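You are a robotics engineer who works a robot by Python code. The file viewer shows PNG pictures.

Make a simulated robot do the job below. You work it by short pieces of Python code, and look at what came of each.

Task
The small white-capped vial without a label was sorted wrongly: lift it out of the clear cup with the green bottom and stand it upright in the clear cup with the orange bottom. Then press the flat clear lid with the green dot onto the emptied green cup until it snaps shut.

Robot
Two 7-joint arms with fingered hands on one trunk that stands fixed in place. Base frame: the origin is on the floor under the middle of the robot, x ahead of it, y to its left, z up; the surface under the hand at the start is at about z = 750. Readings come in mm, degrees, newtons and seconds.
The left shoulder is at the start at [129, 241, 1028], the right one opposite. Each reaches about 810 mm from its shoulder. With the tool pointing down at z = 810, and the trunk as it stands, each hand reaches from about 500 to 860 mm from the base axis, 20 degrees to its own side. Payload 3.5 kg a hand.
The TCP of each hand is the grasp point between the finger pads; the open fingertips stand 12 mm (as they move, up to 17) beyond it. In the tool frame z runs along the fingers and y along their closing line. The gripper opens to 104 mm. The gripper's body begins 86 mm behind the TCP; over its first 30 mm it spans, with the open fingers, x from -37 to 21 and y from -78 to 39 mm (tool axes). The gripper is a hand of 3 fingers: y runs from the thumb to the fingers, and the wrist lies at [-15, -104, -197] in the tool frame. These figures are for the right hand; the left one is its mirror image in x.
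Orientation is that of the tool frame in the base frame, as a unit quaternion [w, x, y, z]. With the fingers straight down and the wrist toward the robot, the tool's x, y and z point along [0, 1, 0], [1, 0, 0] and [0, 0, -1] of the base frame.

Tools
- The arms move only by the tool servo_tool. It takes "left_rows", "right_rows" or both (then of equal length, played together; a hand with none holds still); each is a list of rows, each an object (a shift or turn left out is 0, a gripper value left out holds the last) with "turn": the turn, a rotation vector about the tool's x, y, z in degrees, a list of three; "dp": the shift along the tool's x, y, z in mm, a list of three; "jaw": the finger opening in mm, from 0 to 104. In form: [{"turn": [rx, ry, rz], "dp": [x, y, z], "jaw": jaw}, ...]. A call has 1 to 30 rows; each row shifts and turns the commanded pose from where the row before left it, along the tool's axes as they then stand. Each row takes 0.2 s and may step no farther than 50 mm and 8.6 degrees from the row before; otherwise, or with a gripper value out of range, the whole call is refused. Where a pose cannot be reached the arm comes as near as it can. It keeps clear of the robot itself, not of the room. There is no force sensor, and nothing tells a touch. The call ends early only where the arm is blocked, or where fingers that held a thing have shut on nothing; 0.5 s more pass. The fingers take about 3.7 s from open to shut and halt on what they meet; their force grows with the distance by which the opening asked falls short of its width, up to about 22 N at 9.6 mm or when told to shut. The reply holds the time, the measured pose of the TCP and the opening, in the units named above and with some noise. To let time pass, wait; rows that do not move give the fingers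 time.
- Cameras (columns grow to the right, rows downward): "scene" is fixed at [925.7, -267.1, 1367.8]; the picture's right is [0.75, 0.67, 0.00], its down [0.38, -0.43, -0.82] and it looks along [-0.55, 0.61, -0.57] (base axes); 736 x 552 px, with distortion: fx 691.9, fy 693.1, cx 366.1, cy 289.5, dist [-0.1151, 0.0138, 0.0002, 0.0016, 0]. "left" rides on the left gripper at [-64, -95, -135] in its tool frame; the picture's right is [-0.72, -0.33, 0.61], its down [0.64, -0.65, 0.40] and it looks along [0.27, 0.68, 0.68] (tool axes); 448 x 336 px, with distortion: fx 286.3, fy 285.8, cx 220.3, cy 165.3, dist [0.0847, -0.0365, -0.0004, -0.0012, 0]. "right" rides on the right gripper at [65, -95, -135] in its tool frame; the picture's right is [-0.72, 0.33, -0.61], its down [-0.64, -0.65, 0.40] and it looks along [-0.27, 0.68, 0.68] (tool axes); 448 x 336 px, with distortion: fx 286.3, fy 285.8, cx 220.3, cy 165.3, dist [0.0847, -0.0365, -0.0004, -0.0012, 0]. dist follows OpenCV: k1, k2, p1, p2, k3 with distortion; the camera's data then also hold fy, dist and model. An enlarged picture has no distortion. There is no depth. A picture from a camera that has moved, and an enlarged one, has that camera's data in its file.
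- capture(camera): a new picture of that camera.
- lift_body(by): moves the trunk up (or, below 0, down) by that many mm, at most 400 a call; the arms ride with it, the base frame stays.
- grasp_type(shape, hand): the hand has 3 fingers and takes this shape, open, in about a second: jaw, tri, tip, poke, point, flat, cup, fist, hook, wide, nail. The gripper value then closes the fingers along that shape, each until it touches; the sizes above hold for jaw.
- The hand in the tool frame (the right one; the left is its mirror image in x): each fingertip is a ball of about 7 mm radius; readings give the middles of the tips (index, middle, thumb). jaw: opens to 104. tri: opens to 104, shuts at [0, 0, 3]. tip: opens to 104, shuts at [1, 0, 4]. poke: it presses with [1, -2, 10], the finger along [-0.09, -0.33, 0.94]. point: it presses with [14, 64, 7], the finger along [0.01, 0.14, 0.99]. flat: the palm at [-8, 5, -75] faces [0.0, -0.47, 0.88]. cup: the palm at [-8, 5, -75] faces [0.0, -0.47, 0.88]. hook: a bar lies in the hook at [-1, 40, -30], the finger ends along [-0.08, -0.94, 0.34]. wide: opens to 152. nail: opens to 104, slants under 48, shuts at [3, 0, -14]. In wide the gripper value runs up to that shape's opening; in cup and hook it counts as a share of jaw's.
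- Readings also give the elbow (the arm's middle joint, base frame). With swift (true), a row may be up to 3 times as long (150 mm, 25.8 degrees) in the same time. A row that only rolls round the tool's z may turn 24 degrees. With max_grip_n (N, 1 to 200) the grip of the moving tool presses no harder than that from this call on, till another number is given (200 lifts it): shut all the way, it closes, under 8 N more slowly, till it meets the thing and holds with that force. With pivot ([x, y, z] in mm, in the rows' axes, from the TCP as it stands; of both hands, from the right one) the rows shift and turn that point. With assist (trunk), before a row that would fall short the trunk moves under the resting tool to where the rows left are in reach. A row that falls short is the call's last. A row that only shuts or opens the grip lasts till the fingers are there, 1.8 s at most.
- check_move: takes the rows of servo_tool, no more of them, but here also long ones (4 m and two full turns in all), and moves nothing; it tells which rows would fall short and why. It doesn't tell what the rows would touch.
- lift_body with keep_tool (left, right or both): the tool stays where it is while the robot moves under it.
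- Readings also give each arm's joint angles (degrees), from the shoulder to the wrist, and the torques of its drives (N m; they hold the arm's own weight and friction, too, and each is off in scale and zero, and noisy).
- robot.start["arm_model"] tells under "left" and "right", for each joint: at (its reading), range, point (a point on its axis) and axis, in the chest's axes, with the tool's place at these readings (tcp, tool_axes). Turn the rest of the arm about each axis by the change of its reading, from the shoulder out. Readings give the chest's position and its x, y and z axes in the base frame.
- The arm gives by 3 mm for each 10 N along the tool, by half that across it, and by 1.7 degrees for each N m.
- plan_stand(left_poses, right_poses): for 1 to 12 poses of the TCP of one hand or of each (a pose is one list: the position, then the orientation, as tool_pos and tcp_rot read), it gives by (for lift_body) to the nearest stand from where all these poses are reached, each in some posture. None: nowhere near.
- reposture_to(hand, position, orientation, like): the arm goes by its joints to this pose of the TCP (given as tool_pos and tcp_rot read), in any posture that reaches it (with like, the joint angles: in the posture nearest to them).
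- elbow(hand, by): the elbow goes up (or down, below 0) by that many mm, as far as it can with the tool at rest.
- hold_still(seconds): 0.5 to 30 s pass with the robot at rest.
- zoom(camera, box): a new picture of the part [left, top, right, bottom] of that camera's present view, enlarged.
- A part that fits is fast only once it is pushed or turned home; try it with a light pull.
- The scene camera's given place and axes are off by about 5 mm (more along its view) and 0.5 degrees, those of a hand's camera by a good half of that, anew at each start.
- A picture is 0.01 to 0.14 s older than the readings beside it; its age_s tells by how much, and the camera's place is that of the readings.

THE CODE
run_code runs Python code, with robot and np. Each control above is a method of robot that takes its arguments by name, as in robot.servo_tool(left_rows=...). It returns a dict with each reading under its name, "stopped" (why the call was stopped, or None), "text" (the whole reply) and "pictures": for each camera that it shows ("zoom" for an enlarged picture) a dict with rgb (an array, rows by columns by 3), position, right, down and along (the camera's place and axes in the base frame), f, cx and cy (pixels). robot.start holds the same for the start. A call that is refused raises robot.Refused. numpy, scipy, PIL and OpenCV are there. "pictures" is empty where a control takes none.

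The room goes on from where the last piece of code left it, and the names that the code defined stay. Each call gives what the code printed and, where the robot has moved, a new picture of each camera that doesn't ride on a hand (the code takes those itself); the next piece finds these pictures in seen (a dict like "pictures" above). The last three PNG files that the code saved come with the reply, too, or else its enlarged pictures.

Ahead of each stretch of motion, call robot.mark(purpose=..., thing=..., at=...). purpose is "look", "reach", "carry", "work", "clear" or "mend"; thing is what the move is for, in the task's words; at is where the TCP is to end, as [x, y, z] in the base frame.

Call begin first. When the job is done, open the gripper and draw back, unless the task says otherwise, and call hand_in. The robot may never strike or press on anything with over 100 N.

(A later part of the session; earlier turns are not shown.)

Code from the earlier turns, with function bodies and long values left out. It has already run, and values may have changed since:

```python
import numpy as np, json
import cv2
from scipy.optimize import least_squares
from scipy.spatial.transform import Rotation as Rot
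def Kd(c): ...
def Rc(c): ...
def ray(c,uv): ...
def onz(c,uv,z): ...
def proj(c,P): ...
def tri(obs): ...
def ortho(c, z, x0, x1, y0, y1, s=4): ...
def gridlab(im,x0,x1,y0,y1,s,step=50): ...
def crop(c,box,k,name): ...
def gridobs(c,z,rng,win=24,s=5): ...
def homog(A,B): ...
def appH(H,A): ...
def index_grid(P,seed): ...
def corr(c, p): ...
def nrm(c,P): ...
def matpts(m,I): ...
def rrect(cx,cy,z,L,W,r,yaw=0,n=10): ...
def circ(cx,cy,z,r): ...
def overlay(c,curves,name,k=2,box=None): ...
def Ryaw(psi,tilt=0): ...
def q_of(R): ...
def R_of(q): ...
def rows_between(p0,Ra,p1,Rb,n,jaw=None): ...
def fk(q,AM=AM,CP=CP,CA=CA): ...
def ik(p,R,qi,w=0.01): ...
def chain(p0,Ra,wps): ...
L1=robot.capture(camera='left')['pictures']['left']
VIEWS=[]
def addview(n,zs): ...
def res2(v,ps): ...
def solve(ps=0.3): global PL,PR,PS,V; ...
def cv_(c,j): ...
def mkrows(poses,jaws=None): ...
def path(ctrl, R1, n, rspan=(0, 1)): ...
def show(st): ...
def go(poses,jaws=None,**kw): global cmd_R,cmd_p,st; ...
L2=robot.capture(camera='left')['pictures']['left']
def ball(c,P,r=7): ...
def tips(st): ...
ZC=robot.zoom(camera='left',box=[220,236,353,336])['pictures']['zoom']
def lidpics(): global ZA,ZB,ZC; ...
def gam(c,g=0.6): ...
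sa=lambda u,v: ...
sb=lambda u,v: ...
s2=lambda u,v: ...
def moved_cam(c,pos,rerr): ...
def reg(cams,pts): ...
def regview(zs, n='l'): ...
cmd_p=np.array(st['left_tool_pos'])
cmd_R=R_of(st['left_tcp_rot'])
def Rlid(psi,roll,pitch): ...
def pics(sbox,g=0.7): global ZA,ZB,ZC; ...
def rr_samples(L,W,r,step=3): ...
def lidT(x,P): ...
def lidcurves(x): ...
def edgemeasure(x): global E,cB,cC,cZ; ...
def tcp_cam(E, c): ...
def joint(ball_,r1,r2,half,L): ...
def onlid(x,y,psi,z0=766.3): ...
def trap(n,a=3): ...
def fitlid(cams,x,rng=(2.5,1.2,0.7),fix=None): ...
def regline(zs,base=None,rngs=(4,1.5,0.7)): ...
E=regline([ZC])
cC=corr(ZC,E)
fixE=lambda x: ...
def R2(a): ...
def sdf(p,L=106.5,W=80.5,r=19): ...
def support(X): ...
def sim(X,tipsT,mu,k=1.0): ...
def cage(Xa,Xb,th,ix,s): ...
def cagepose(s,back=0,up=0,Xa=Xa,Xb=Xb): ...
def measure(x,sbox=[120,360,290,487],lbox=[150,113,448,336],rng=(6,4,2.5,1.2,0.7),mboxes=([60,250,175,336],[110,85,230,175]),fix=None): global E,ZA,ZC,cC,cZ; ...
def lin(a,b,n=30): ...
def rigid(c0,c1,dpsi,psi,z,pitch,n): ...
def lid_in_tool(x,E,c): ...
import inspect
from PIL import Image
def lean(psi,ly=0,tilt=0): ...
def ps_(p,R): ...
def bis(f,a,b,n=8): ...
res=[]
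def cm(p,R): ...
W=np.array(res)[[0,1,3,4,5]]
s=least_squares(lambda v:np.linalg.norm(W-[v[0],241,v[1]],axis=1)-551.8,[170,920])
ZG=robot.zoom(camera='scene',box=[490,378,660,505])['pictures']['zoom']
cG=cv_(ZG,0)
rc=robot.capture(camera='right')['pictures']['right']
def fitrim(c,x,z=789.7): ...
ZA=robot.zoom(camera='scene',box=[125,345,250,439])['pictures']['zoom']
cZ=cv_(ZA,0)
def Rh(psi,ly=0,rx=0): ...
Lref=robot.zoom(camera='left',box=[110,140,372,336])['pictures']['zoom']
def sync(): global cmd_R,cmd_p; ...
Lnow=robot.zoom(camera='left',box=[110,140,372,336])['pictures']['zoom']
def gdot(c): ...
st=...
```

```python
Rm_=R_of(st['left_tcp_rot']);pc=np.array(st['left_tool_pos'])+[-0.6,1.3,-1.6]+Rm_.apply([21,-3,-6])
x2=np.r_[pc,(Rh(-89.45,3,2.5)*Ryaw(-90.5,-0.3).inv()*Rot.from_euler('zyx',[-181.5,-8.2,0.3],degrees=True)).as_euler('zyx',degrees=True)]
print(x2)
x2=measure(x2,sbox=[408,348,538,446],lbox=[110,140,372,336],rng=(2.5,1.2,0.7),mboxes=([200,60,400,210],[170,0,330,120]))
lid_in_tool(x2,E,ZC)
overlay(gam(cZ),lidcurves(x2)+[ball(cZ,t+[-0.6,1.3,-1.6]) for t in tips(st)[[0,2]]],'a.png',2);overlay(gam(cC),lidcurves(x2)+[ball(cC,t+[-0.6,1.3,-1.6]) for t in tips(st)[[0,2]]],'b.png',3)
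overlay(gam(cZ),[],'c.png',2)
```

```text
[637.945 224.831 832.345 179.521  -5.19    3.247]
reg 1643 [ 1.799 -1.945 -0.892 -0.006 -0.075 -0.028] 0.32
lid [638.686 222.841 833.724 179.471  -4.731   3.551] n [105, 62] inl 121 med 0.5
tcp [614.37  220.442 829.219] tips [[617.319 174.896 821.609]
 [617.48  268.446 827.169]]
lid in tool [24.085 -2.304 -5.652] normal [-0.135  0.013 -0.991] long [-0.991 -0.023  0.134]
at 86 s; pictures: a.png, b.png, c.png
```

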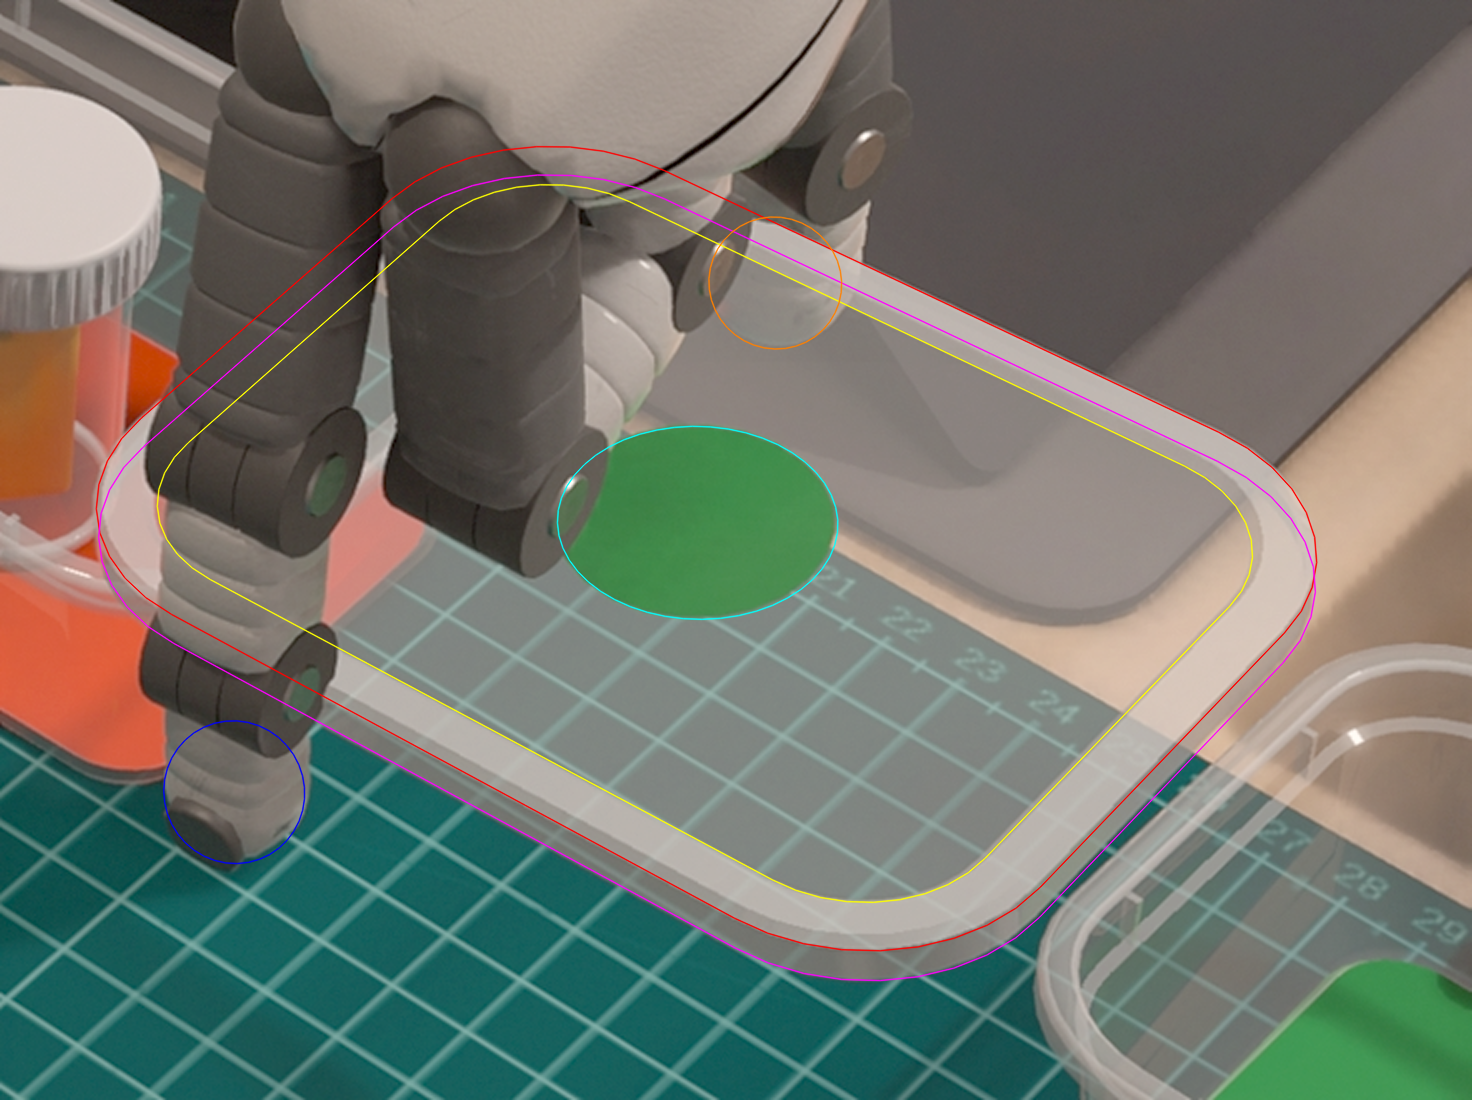

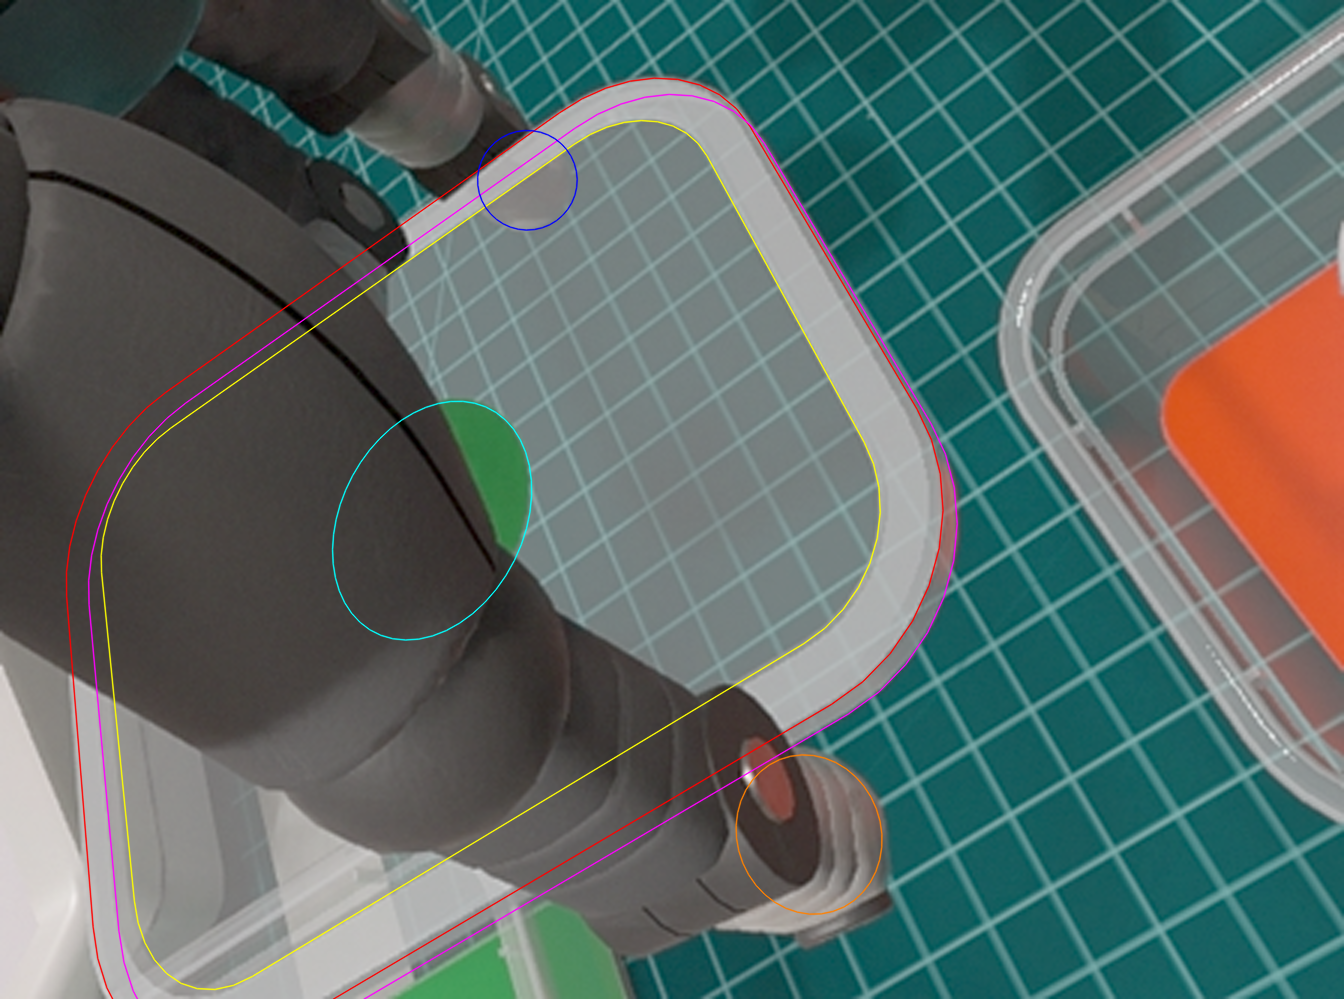

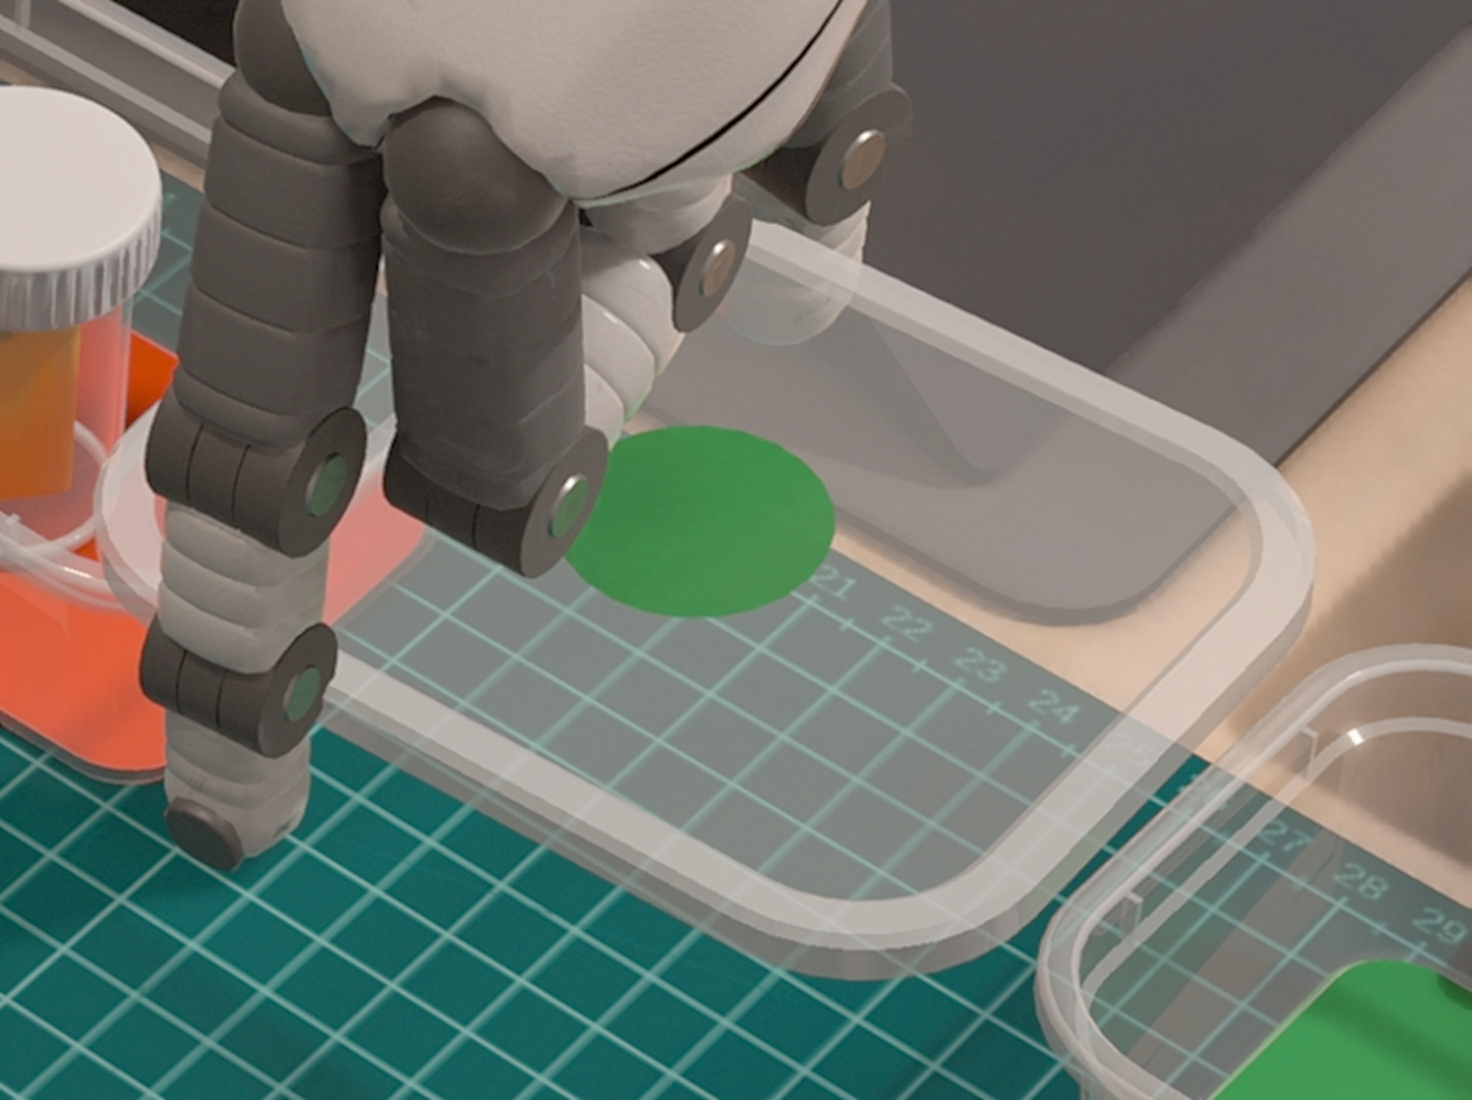

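```python
LT=R_of(st['left_tcp_rot']).inv().apply(x2[:3]-np.array([617.2,220.4,828.7]));LR=cmd_R.inv()*Rot.from_euler('zyx',x2[3:],degrees=True)
R1=Rh(-89.35,5,3.3);print(LT,(R1*LR).as_euler('zyx',degrees=True))
off=cmd_p-np.array([617.2,220.4,828.7])
p1=np.array([727.9,267.3,813])-R1.apply(LT)+off;print(p1)
st=robot.lift_body(by=-55,keep_tool='left');show(st);print(st['right_tool_pos'],st['left_elbow'],st['chest axes'])
ps=path([[p1[0]-22,p1[1]-10,830],p1],R1,8)
print(robot.check_move(left_rows=mkrows(ps+[(p1+[2,0,-20],R1)]))['text'])
if not st['stopped'] and np.linalg.norm(np.array(st['left_tool_pos'])+off-cmd_p)<3:
    go(ps);print(st['left_elbow'])
    x3=np.r_[np.array(st['left_tool_pos'])+R1.apply(LT),(R1*LR).as_euler('zyx',degrees=True)];print(x3)
    x3=measure(x3,sbox=[480,375,630,487],lbox=[110,140,372,336],rng=(2.5,1.2,0.7),mboxes=([200,60,400,210],[170,0,330,120]))
    rim=rrect(727.9,267,789.7,107,80.5,18,-0.45)
    overlay(gam(cZ),lidcurves(x3)[1:]+[rim],'a.png',2);overlay(gam(cC),lidcurves(x3)[1:]+[rim],'b.png',3);overlay(gam(cC),[],'c.png',3)
```

```text
[21.233 -2.407 -6.02 ] [179.534  -2.73    4.362]
[709.052 264.496 810.006]
t 87.2 stopped None pos [617.4, 220.6, 829.0] cmd [620. 220. 830.] rot err [ 0.233  0.003 -0.194]
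 w 87.9 [[-0.3, 45.9, 5.1], [9.2, -2.1, -59.0], [1.0, -47.8, 4.0]] 
 q [118.8, 45.4, -69.1, 79.5, 116.4, -92.6, -48.1] tau [13.04, -0.56, 4.87, 0.31, 0.52, 0.23, 0.04] chest [164.1, -1.0, 918.2]
[567.4, 6.2, 889.8] [411.8, 436.1, 928.9] [[0.8906, 0.0, -0.4548], [0.0, 1.0, 0.0], [0.4548, 0.0, 0.8906]]
every row is in reach
left fingertips at the last pose, as now bent (base frame): [[710.0, 220.0, 782.0], [724.0, 264.0, 847.0], [709.0, 314.0, 788.0]]
t 89.3 stopped None pos [706.8, 264.9, 809.2] cmd [709.052 264.496 810.006] rot err [-0.362  0.039 -0.338]
 w 88.4 [[-0.2, 45.5, 4.4], [9.2, -2.1, -59.0], [-0.2, -49.4, 4.7]] 
 q [123.0, 24.2, -71.4, 27.1, 108.7, -104.3, -76.9] tau [15.7, -0.43, 2.36, 2.14, 0.55, 0.0, 0.07] chest [164.0, -0.9, 918.2]
[462.1, 338.2, 950.5]
[728.448 267.304 813.494 179.534  -2.73    4.362]
reg 1357 [ 1.521 -0.602  2.16  -0.042  0.076 -0.119] 0.39
lid [728.076 266.97  812.354 179.144  -3.221   4.048] n [103, 67] inl 161 med 0.17
tcp [705.902 263.424 807.244] tips [[707.028 219.691 802.438]
 [705.319 314.459 807.148]]
at 89 s; pictures: scene, a.png, b.png, c.png
```

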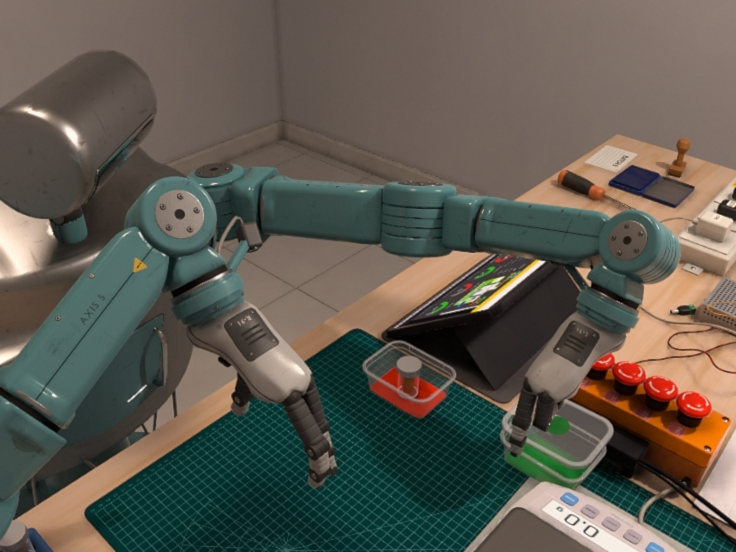

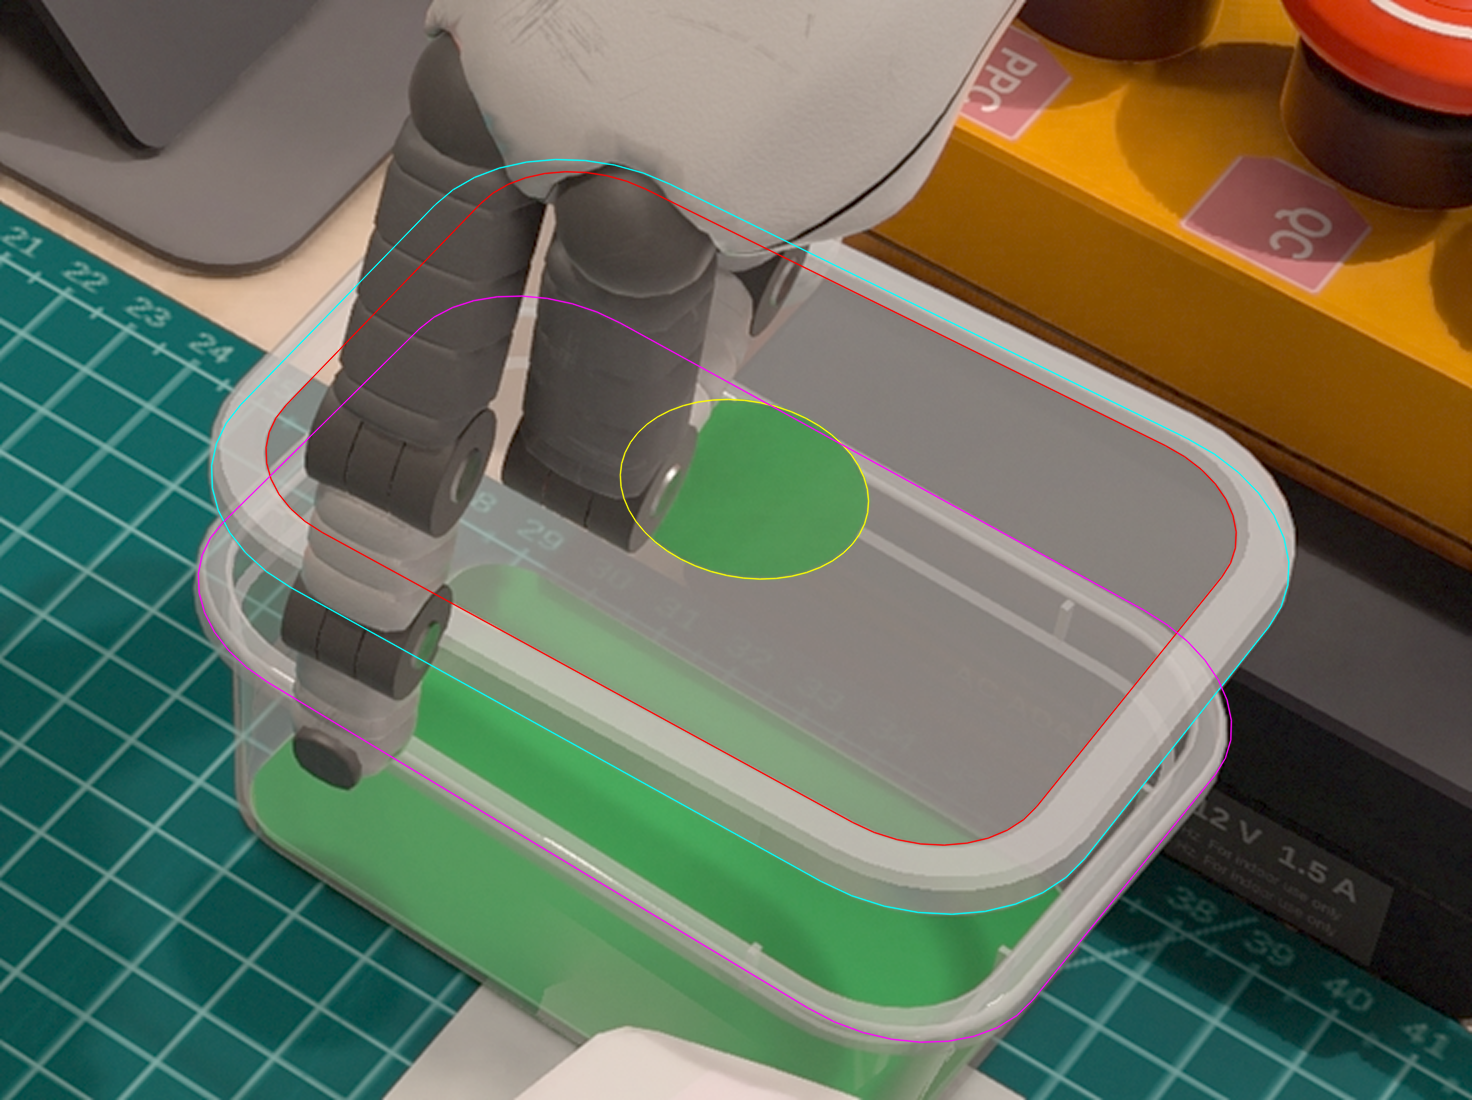

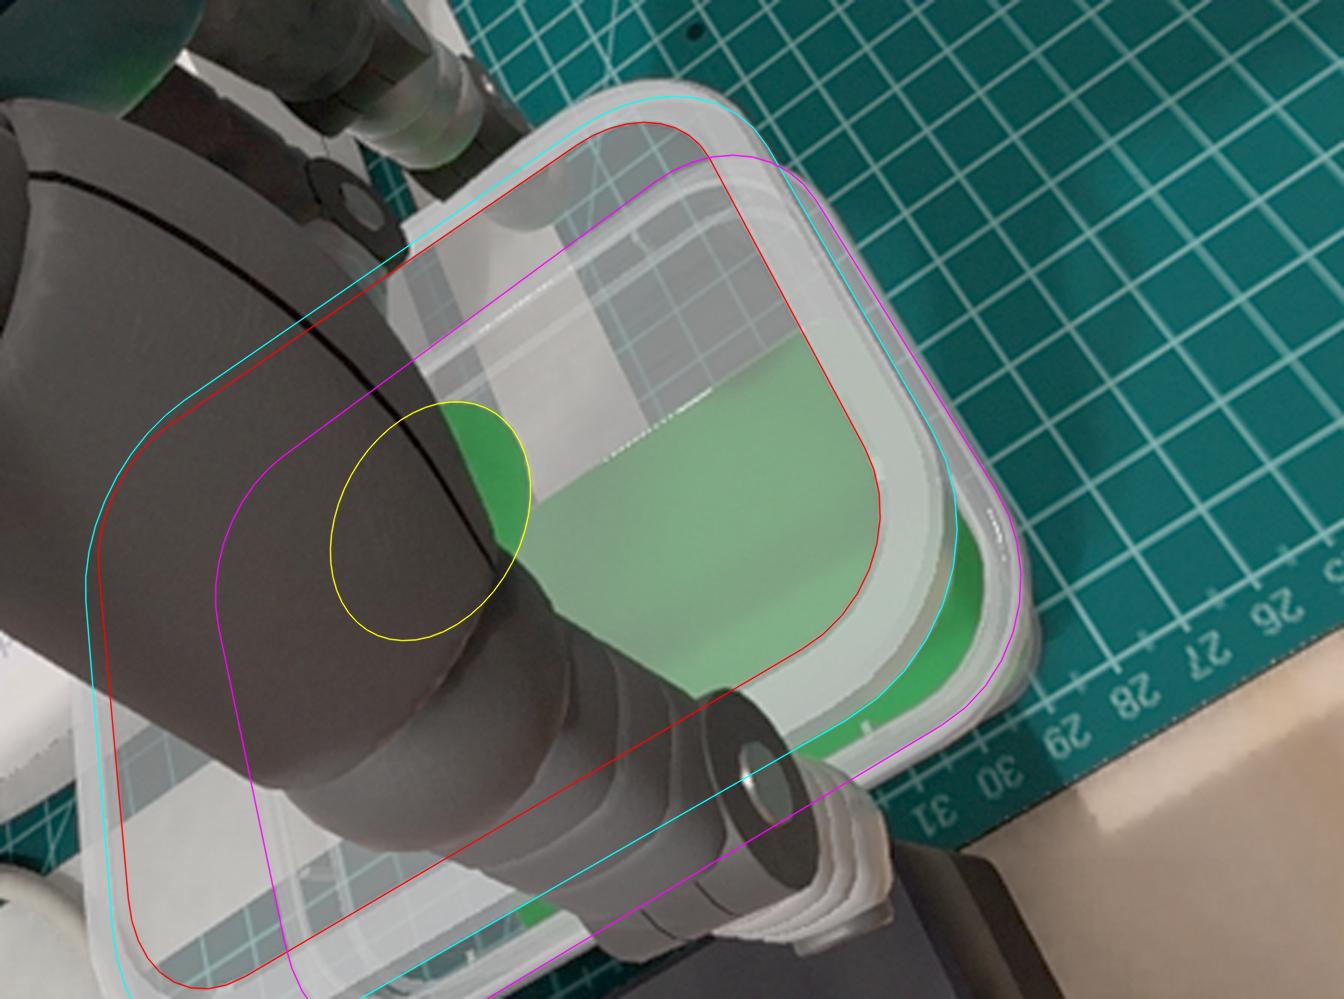

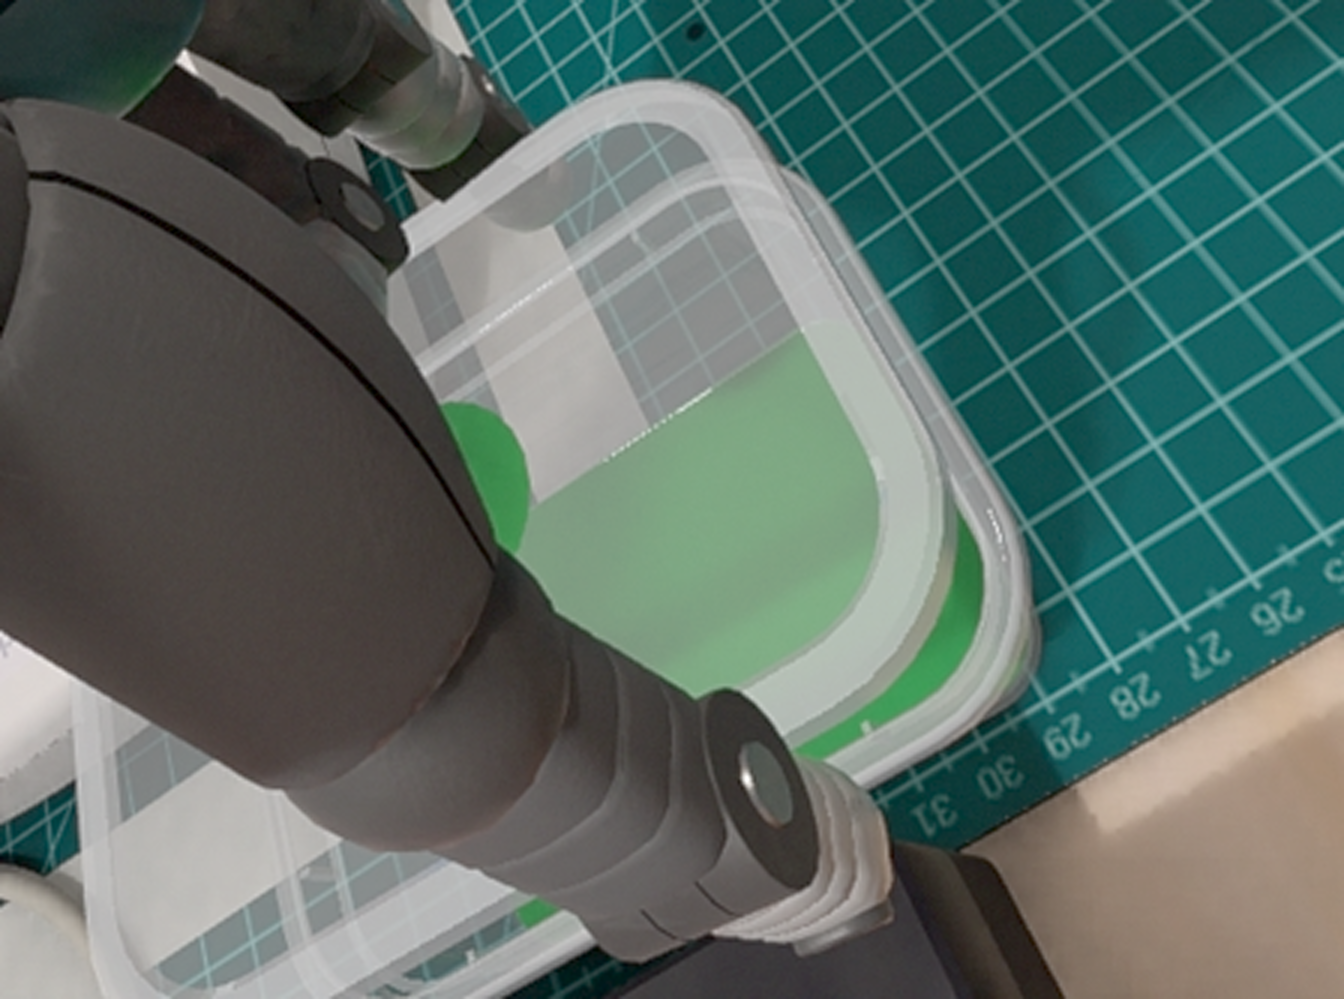

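```python
p2=cmd_p+[-0.6,0.6,-16.8];R2=Rh(-89.0,5.2,3.3)
go(path([p2],R2,6))
x4=x3+[-0.6,0.7,-16.8,0.35,0.2,0]
x4=measure(x4,sbox=[480,375,630,487],lbox=[110,140,372,336],rng=(2.0,1.2,0.7),mboxes=([200,60,400,210],[170,0,330,120]))
rim=rrect(727.4,267.2,789.7,107,80.5,18,-0.45)
overlay(gam(cZ),lidcurves(x4)[1:]+[rim],'a.png',2);overlay(gam(cC),lidcurves(x4)[1:]+[rim,np.array([[706,313.5,782.3],[811,313.5,782.3],[811,346,782.3],[706,346,782.3]])],'b.png',3);overlay(gam(cC),[],'c.png',3)
```

```text
t 90.7 stopped None pos [707.9, 265.9, 791.9] cmd [708.452 265.096 793.206] rot err [0.218 0.136 0.218]
 w 88.4 [[-0.5, 47.0, 5.0], [9.2, -2.1, -59.0], [-0.2, -49.4, 4.7]] 
 q [121.0, 25.1, -71.1, 29.0, 108.2, -102.9, -76.7] tau [15.43, -0.35, 2.74, 1.99, 0.56, -0.04, 0.06] chest [164.0, -1.0, 918.2]
reg 1142 [ 0.426 -2.331  0.72   0.002 -0.005 -0.088] 0.41
lid [728.052 268.354 795.919 179.584  -2.635   4.555] n [95, 62] inl 141 med 0.18
tcp [706.378 263.982 792.133] tips [[707.583 219.293 784.031]
 [706.631 315.483 790.336]]
at 91 s; pictures: scene, a.png, b.png, c.png
```

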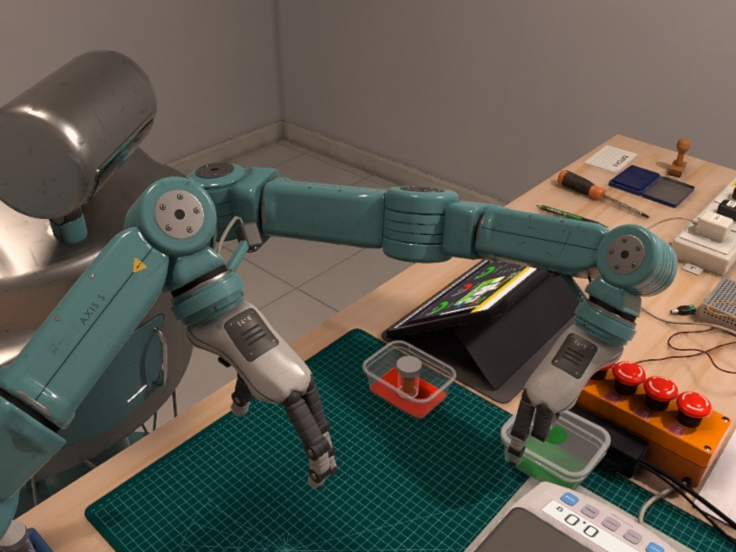

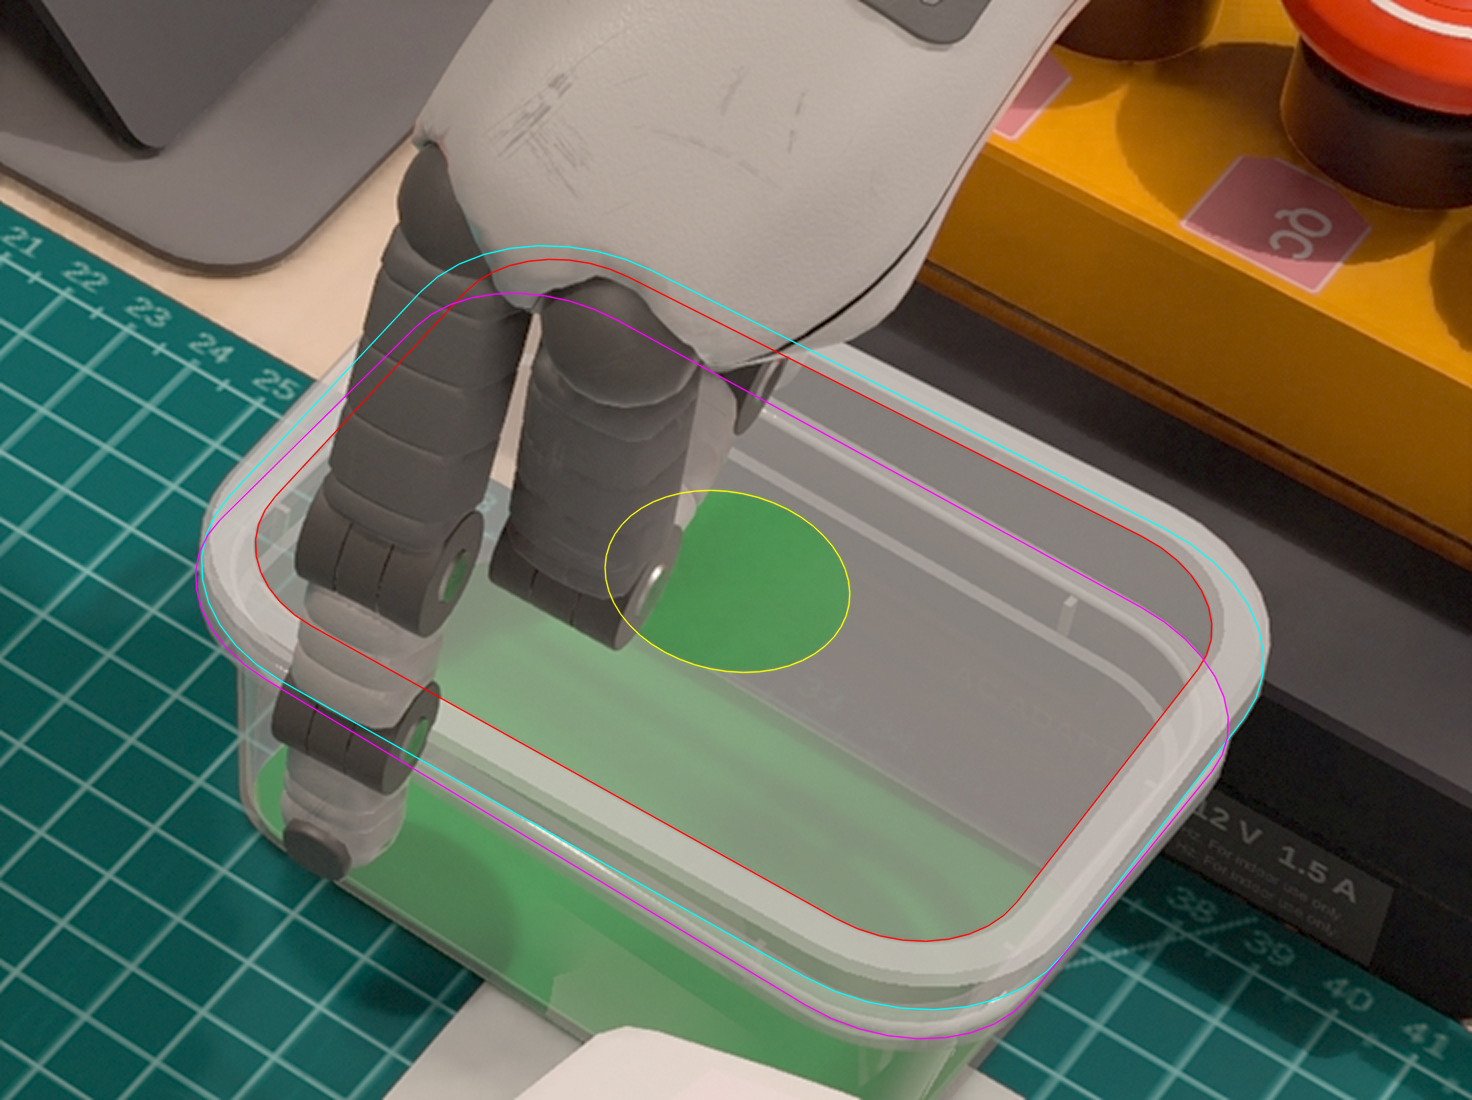

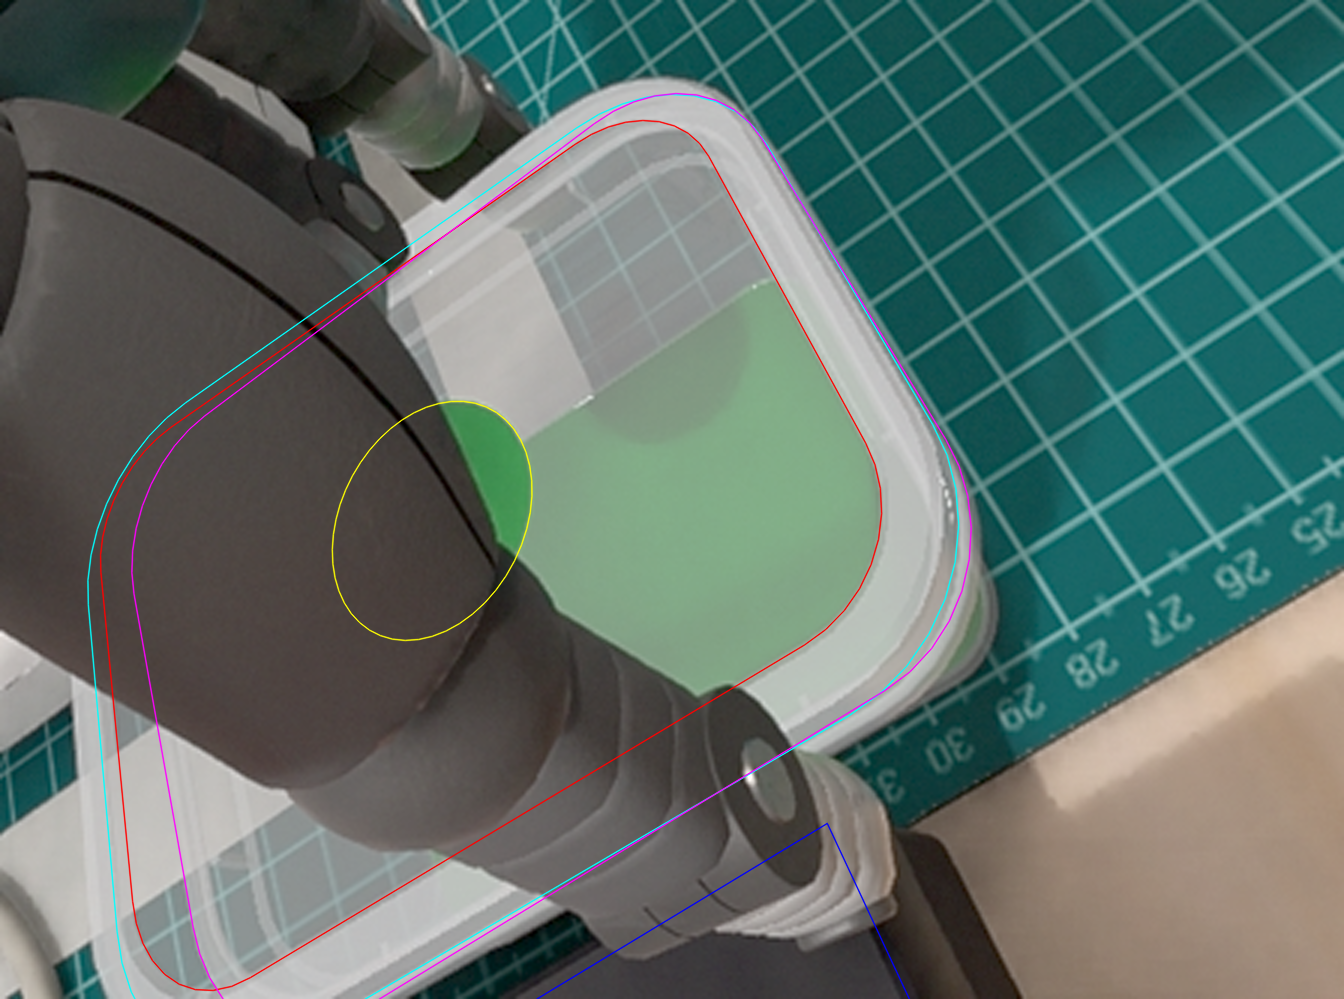

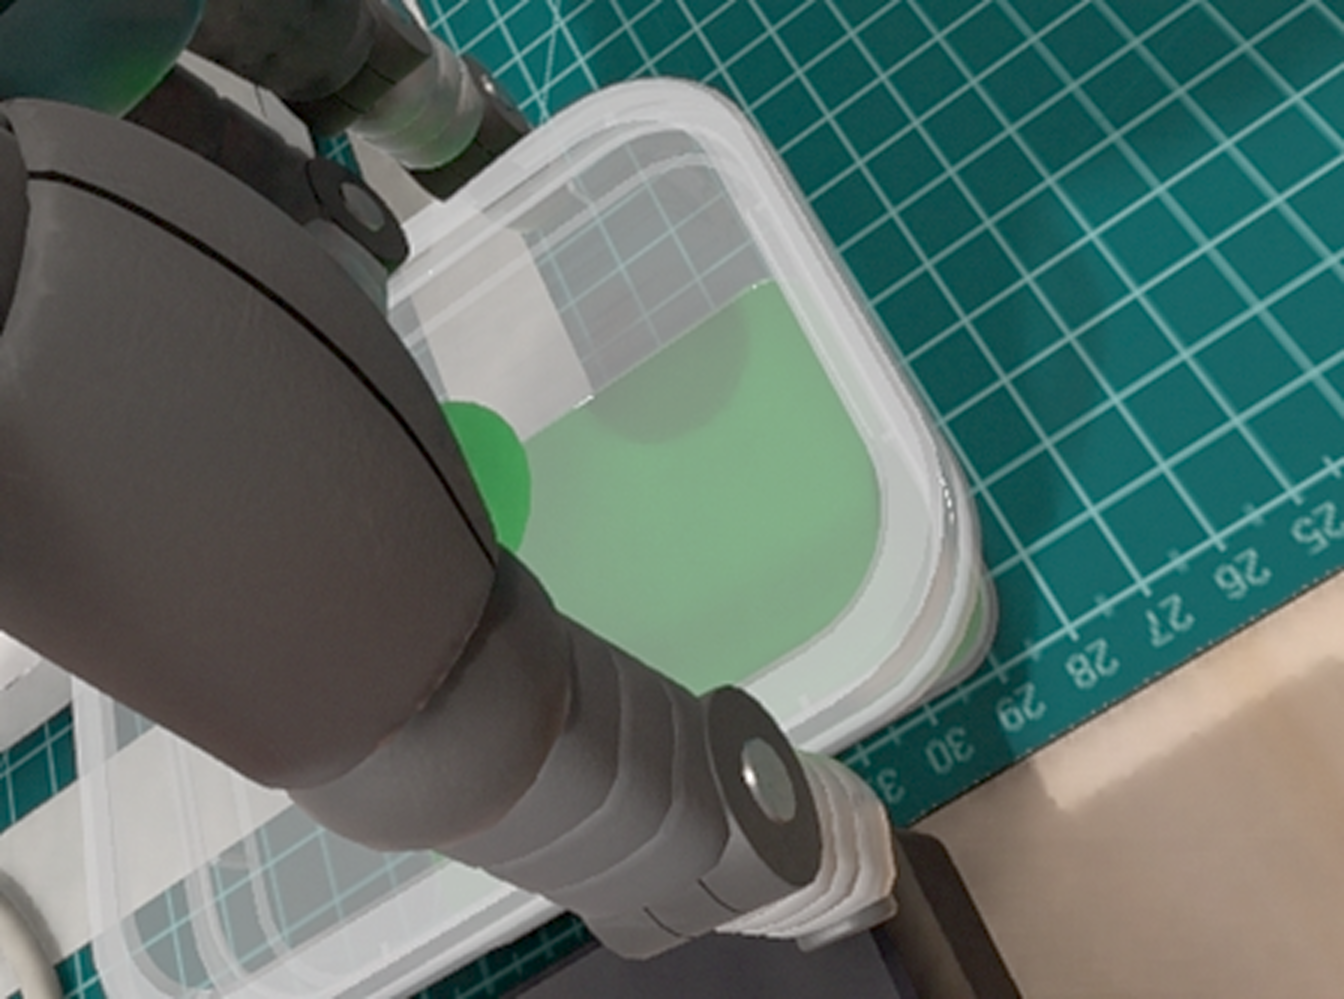

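```python
robot.mark(purpose='clear',thing='flat clear lid with the green dot',at=[708,265,792.6])
p3=cmd_p+[-0.4,0,-0.6]
go([(p3,cmd_R)]*5,jaws=[None,86,90,94,98])
x5=np.array([727.6,268,790,179.6,0,0])
x5=measure(x5,sbox=[480,375,630,487],lbox=[110,140,372,336],rng=(4,2.5,1.2,0.7),mboxes=([200,60,400,210],[170,0,330,120]))
overlay(gam(cZ),lidcurves(x5)[1:]+[rim],'a.png',2);overlay(gam(cZ),[],'b.png',2);overlay(gam(cC),[],'c.png',3)
```

```text
t 92.9 stopped None pos [706.8, 266.3, 791.0] cmd [708.052 265.096 792.606] rot err [0.218 0.136 0.218]
 w 92.3 [[-0.2, 50.5, 5.1], [9.2, -2.1, -59.0], [-0.4, -53.7, 3.6]] 
 q [120.9, 25.3, -71.1, 29.4, 108.2, -102.8, -76.6] tau [15.4, 0.12, 2.65, 1.79, 0.59, -0.06, 0.05] chest [164.1, -1.0, 918.2]
reg 1134 [ 2.261 -2.612  0.941  0.022 -0.037  0.021] 0.39
lid [727.841 269.015 788.551 178.15   -0.15    0.038] n [85, 61] inl 122 med 0.39
tcp [703.637 264.793 790.125] tips [[706.819 216.212 782.787]
 [705.372 320.103 790.816]]
at 93 s; pictures: scene, a.png, b.png, c.png
```

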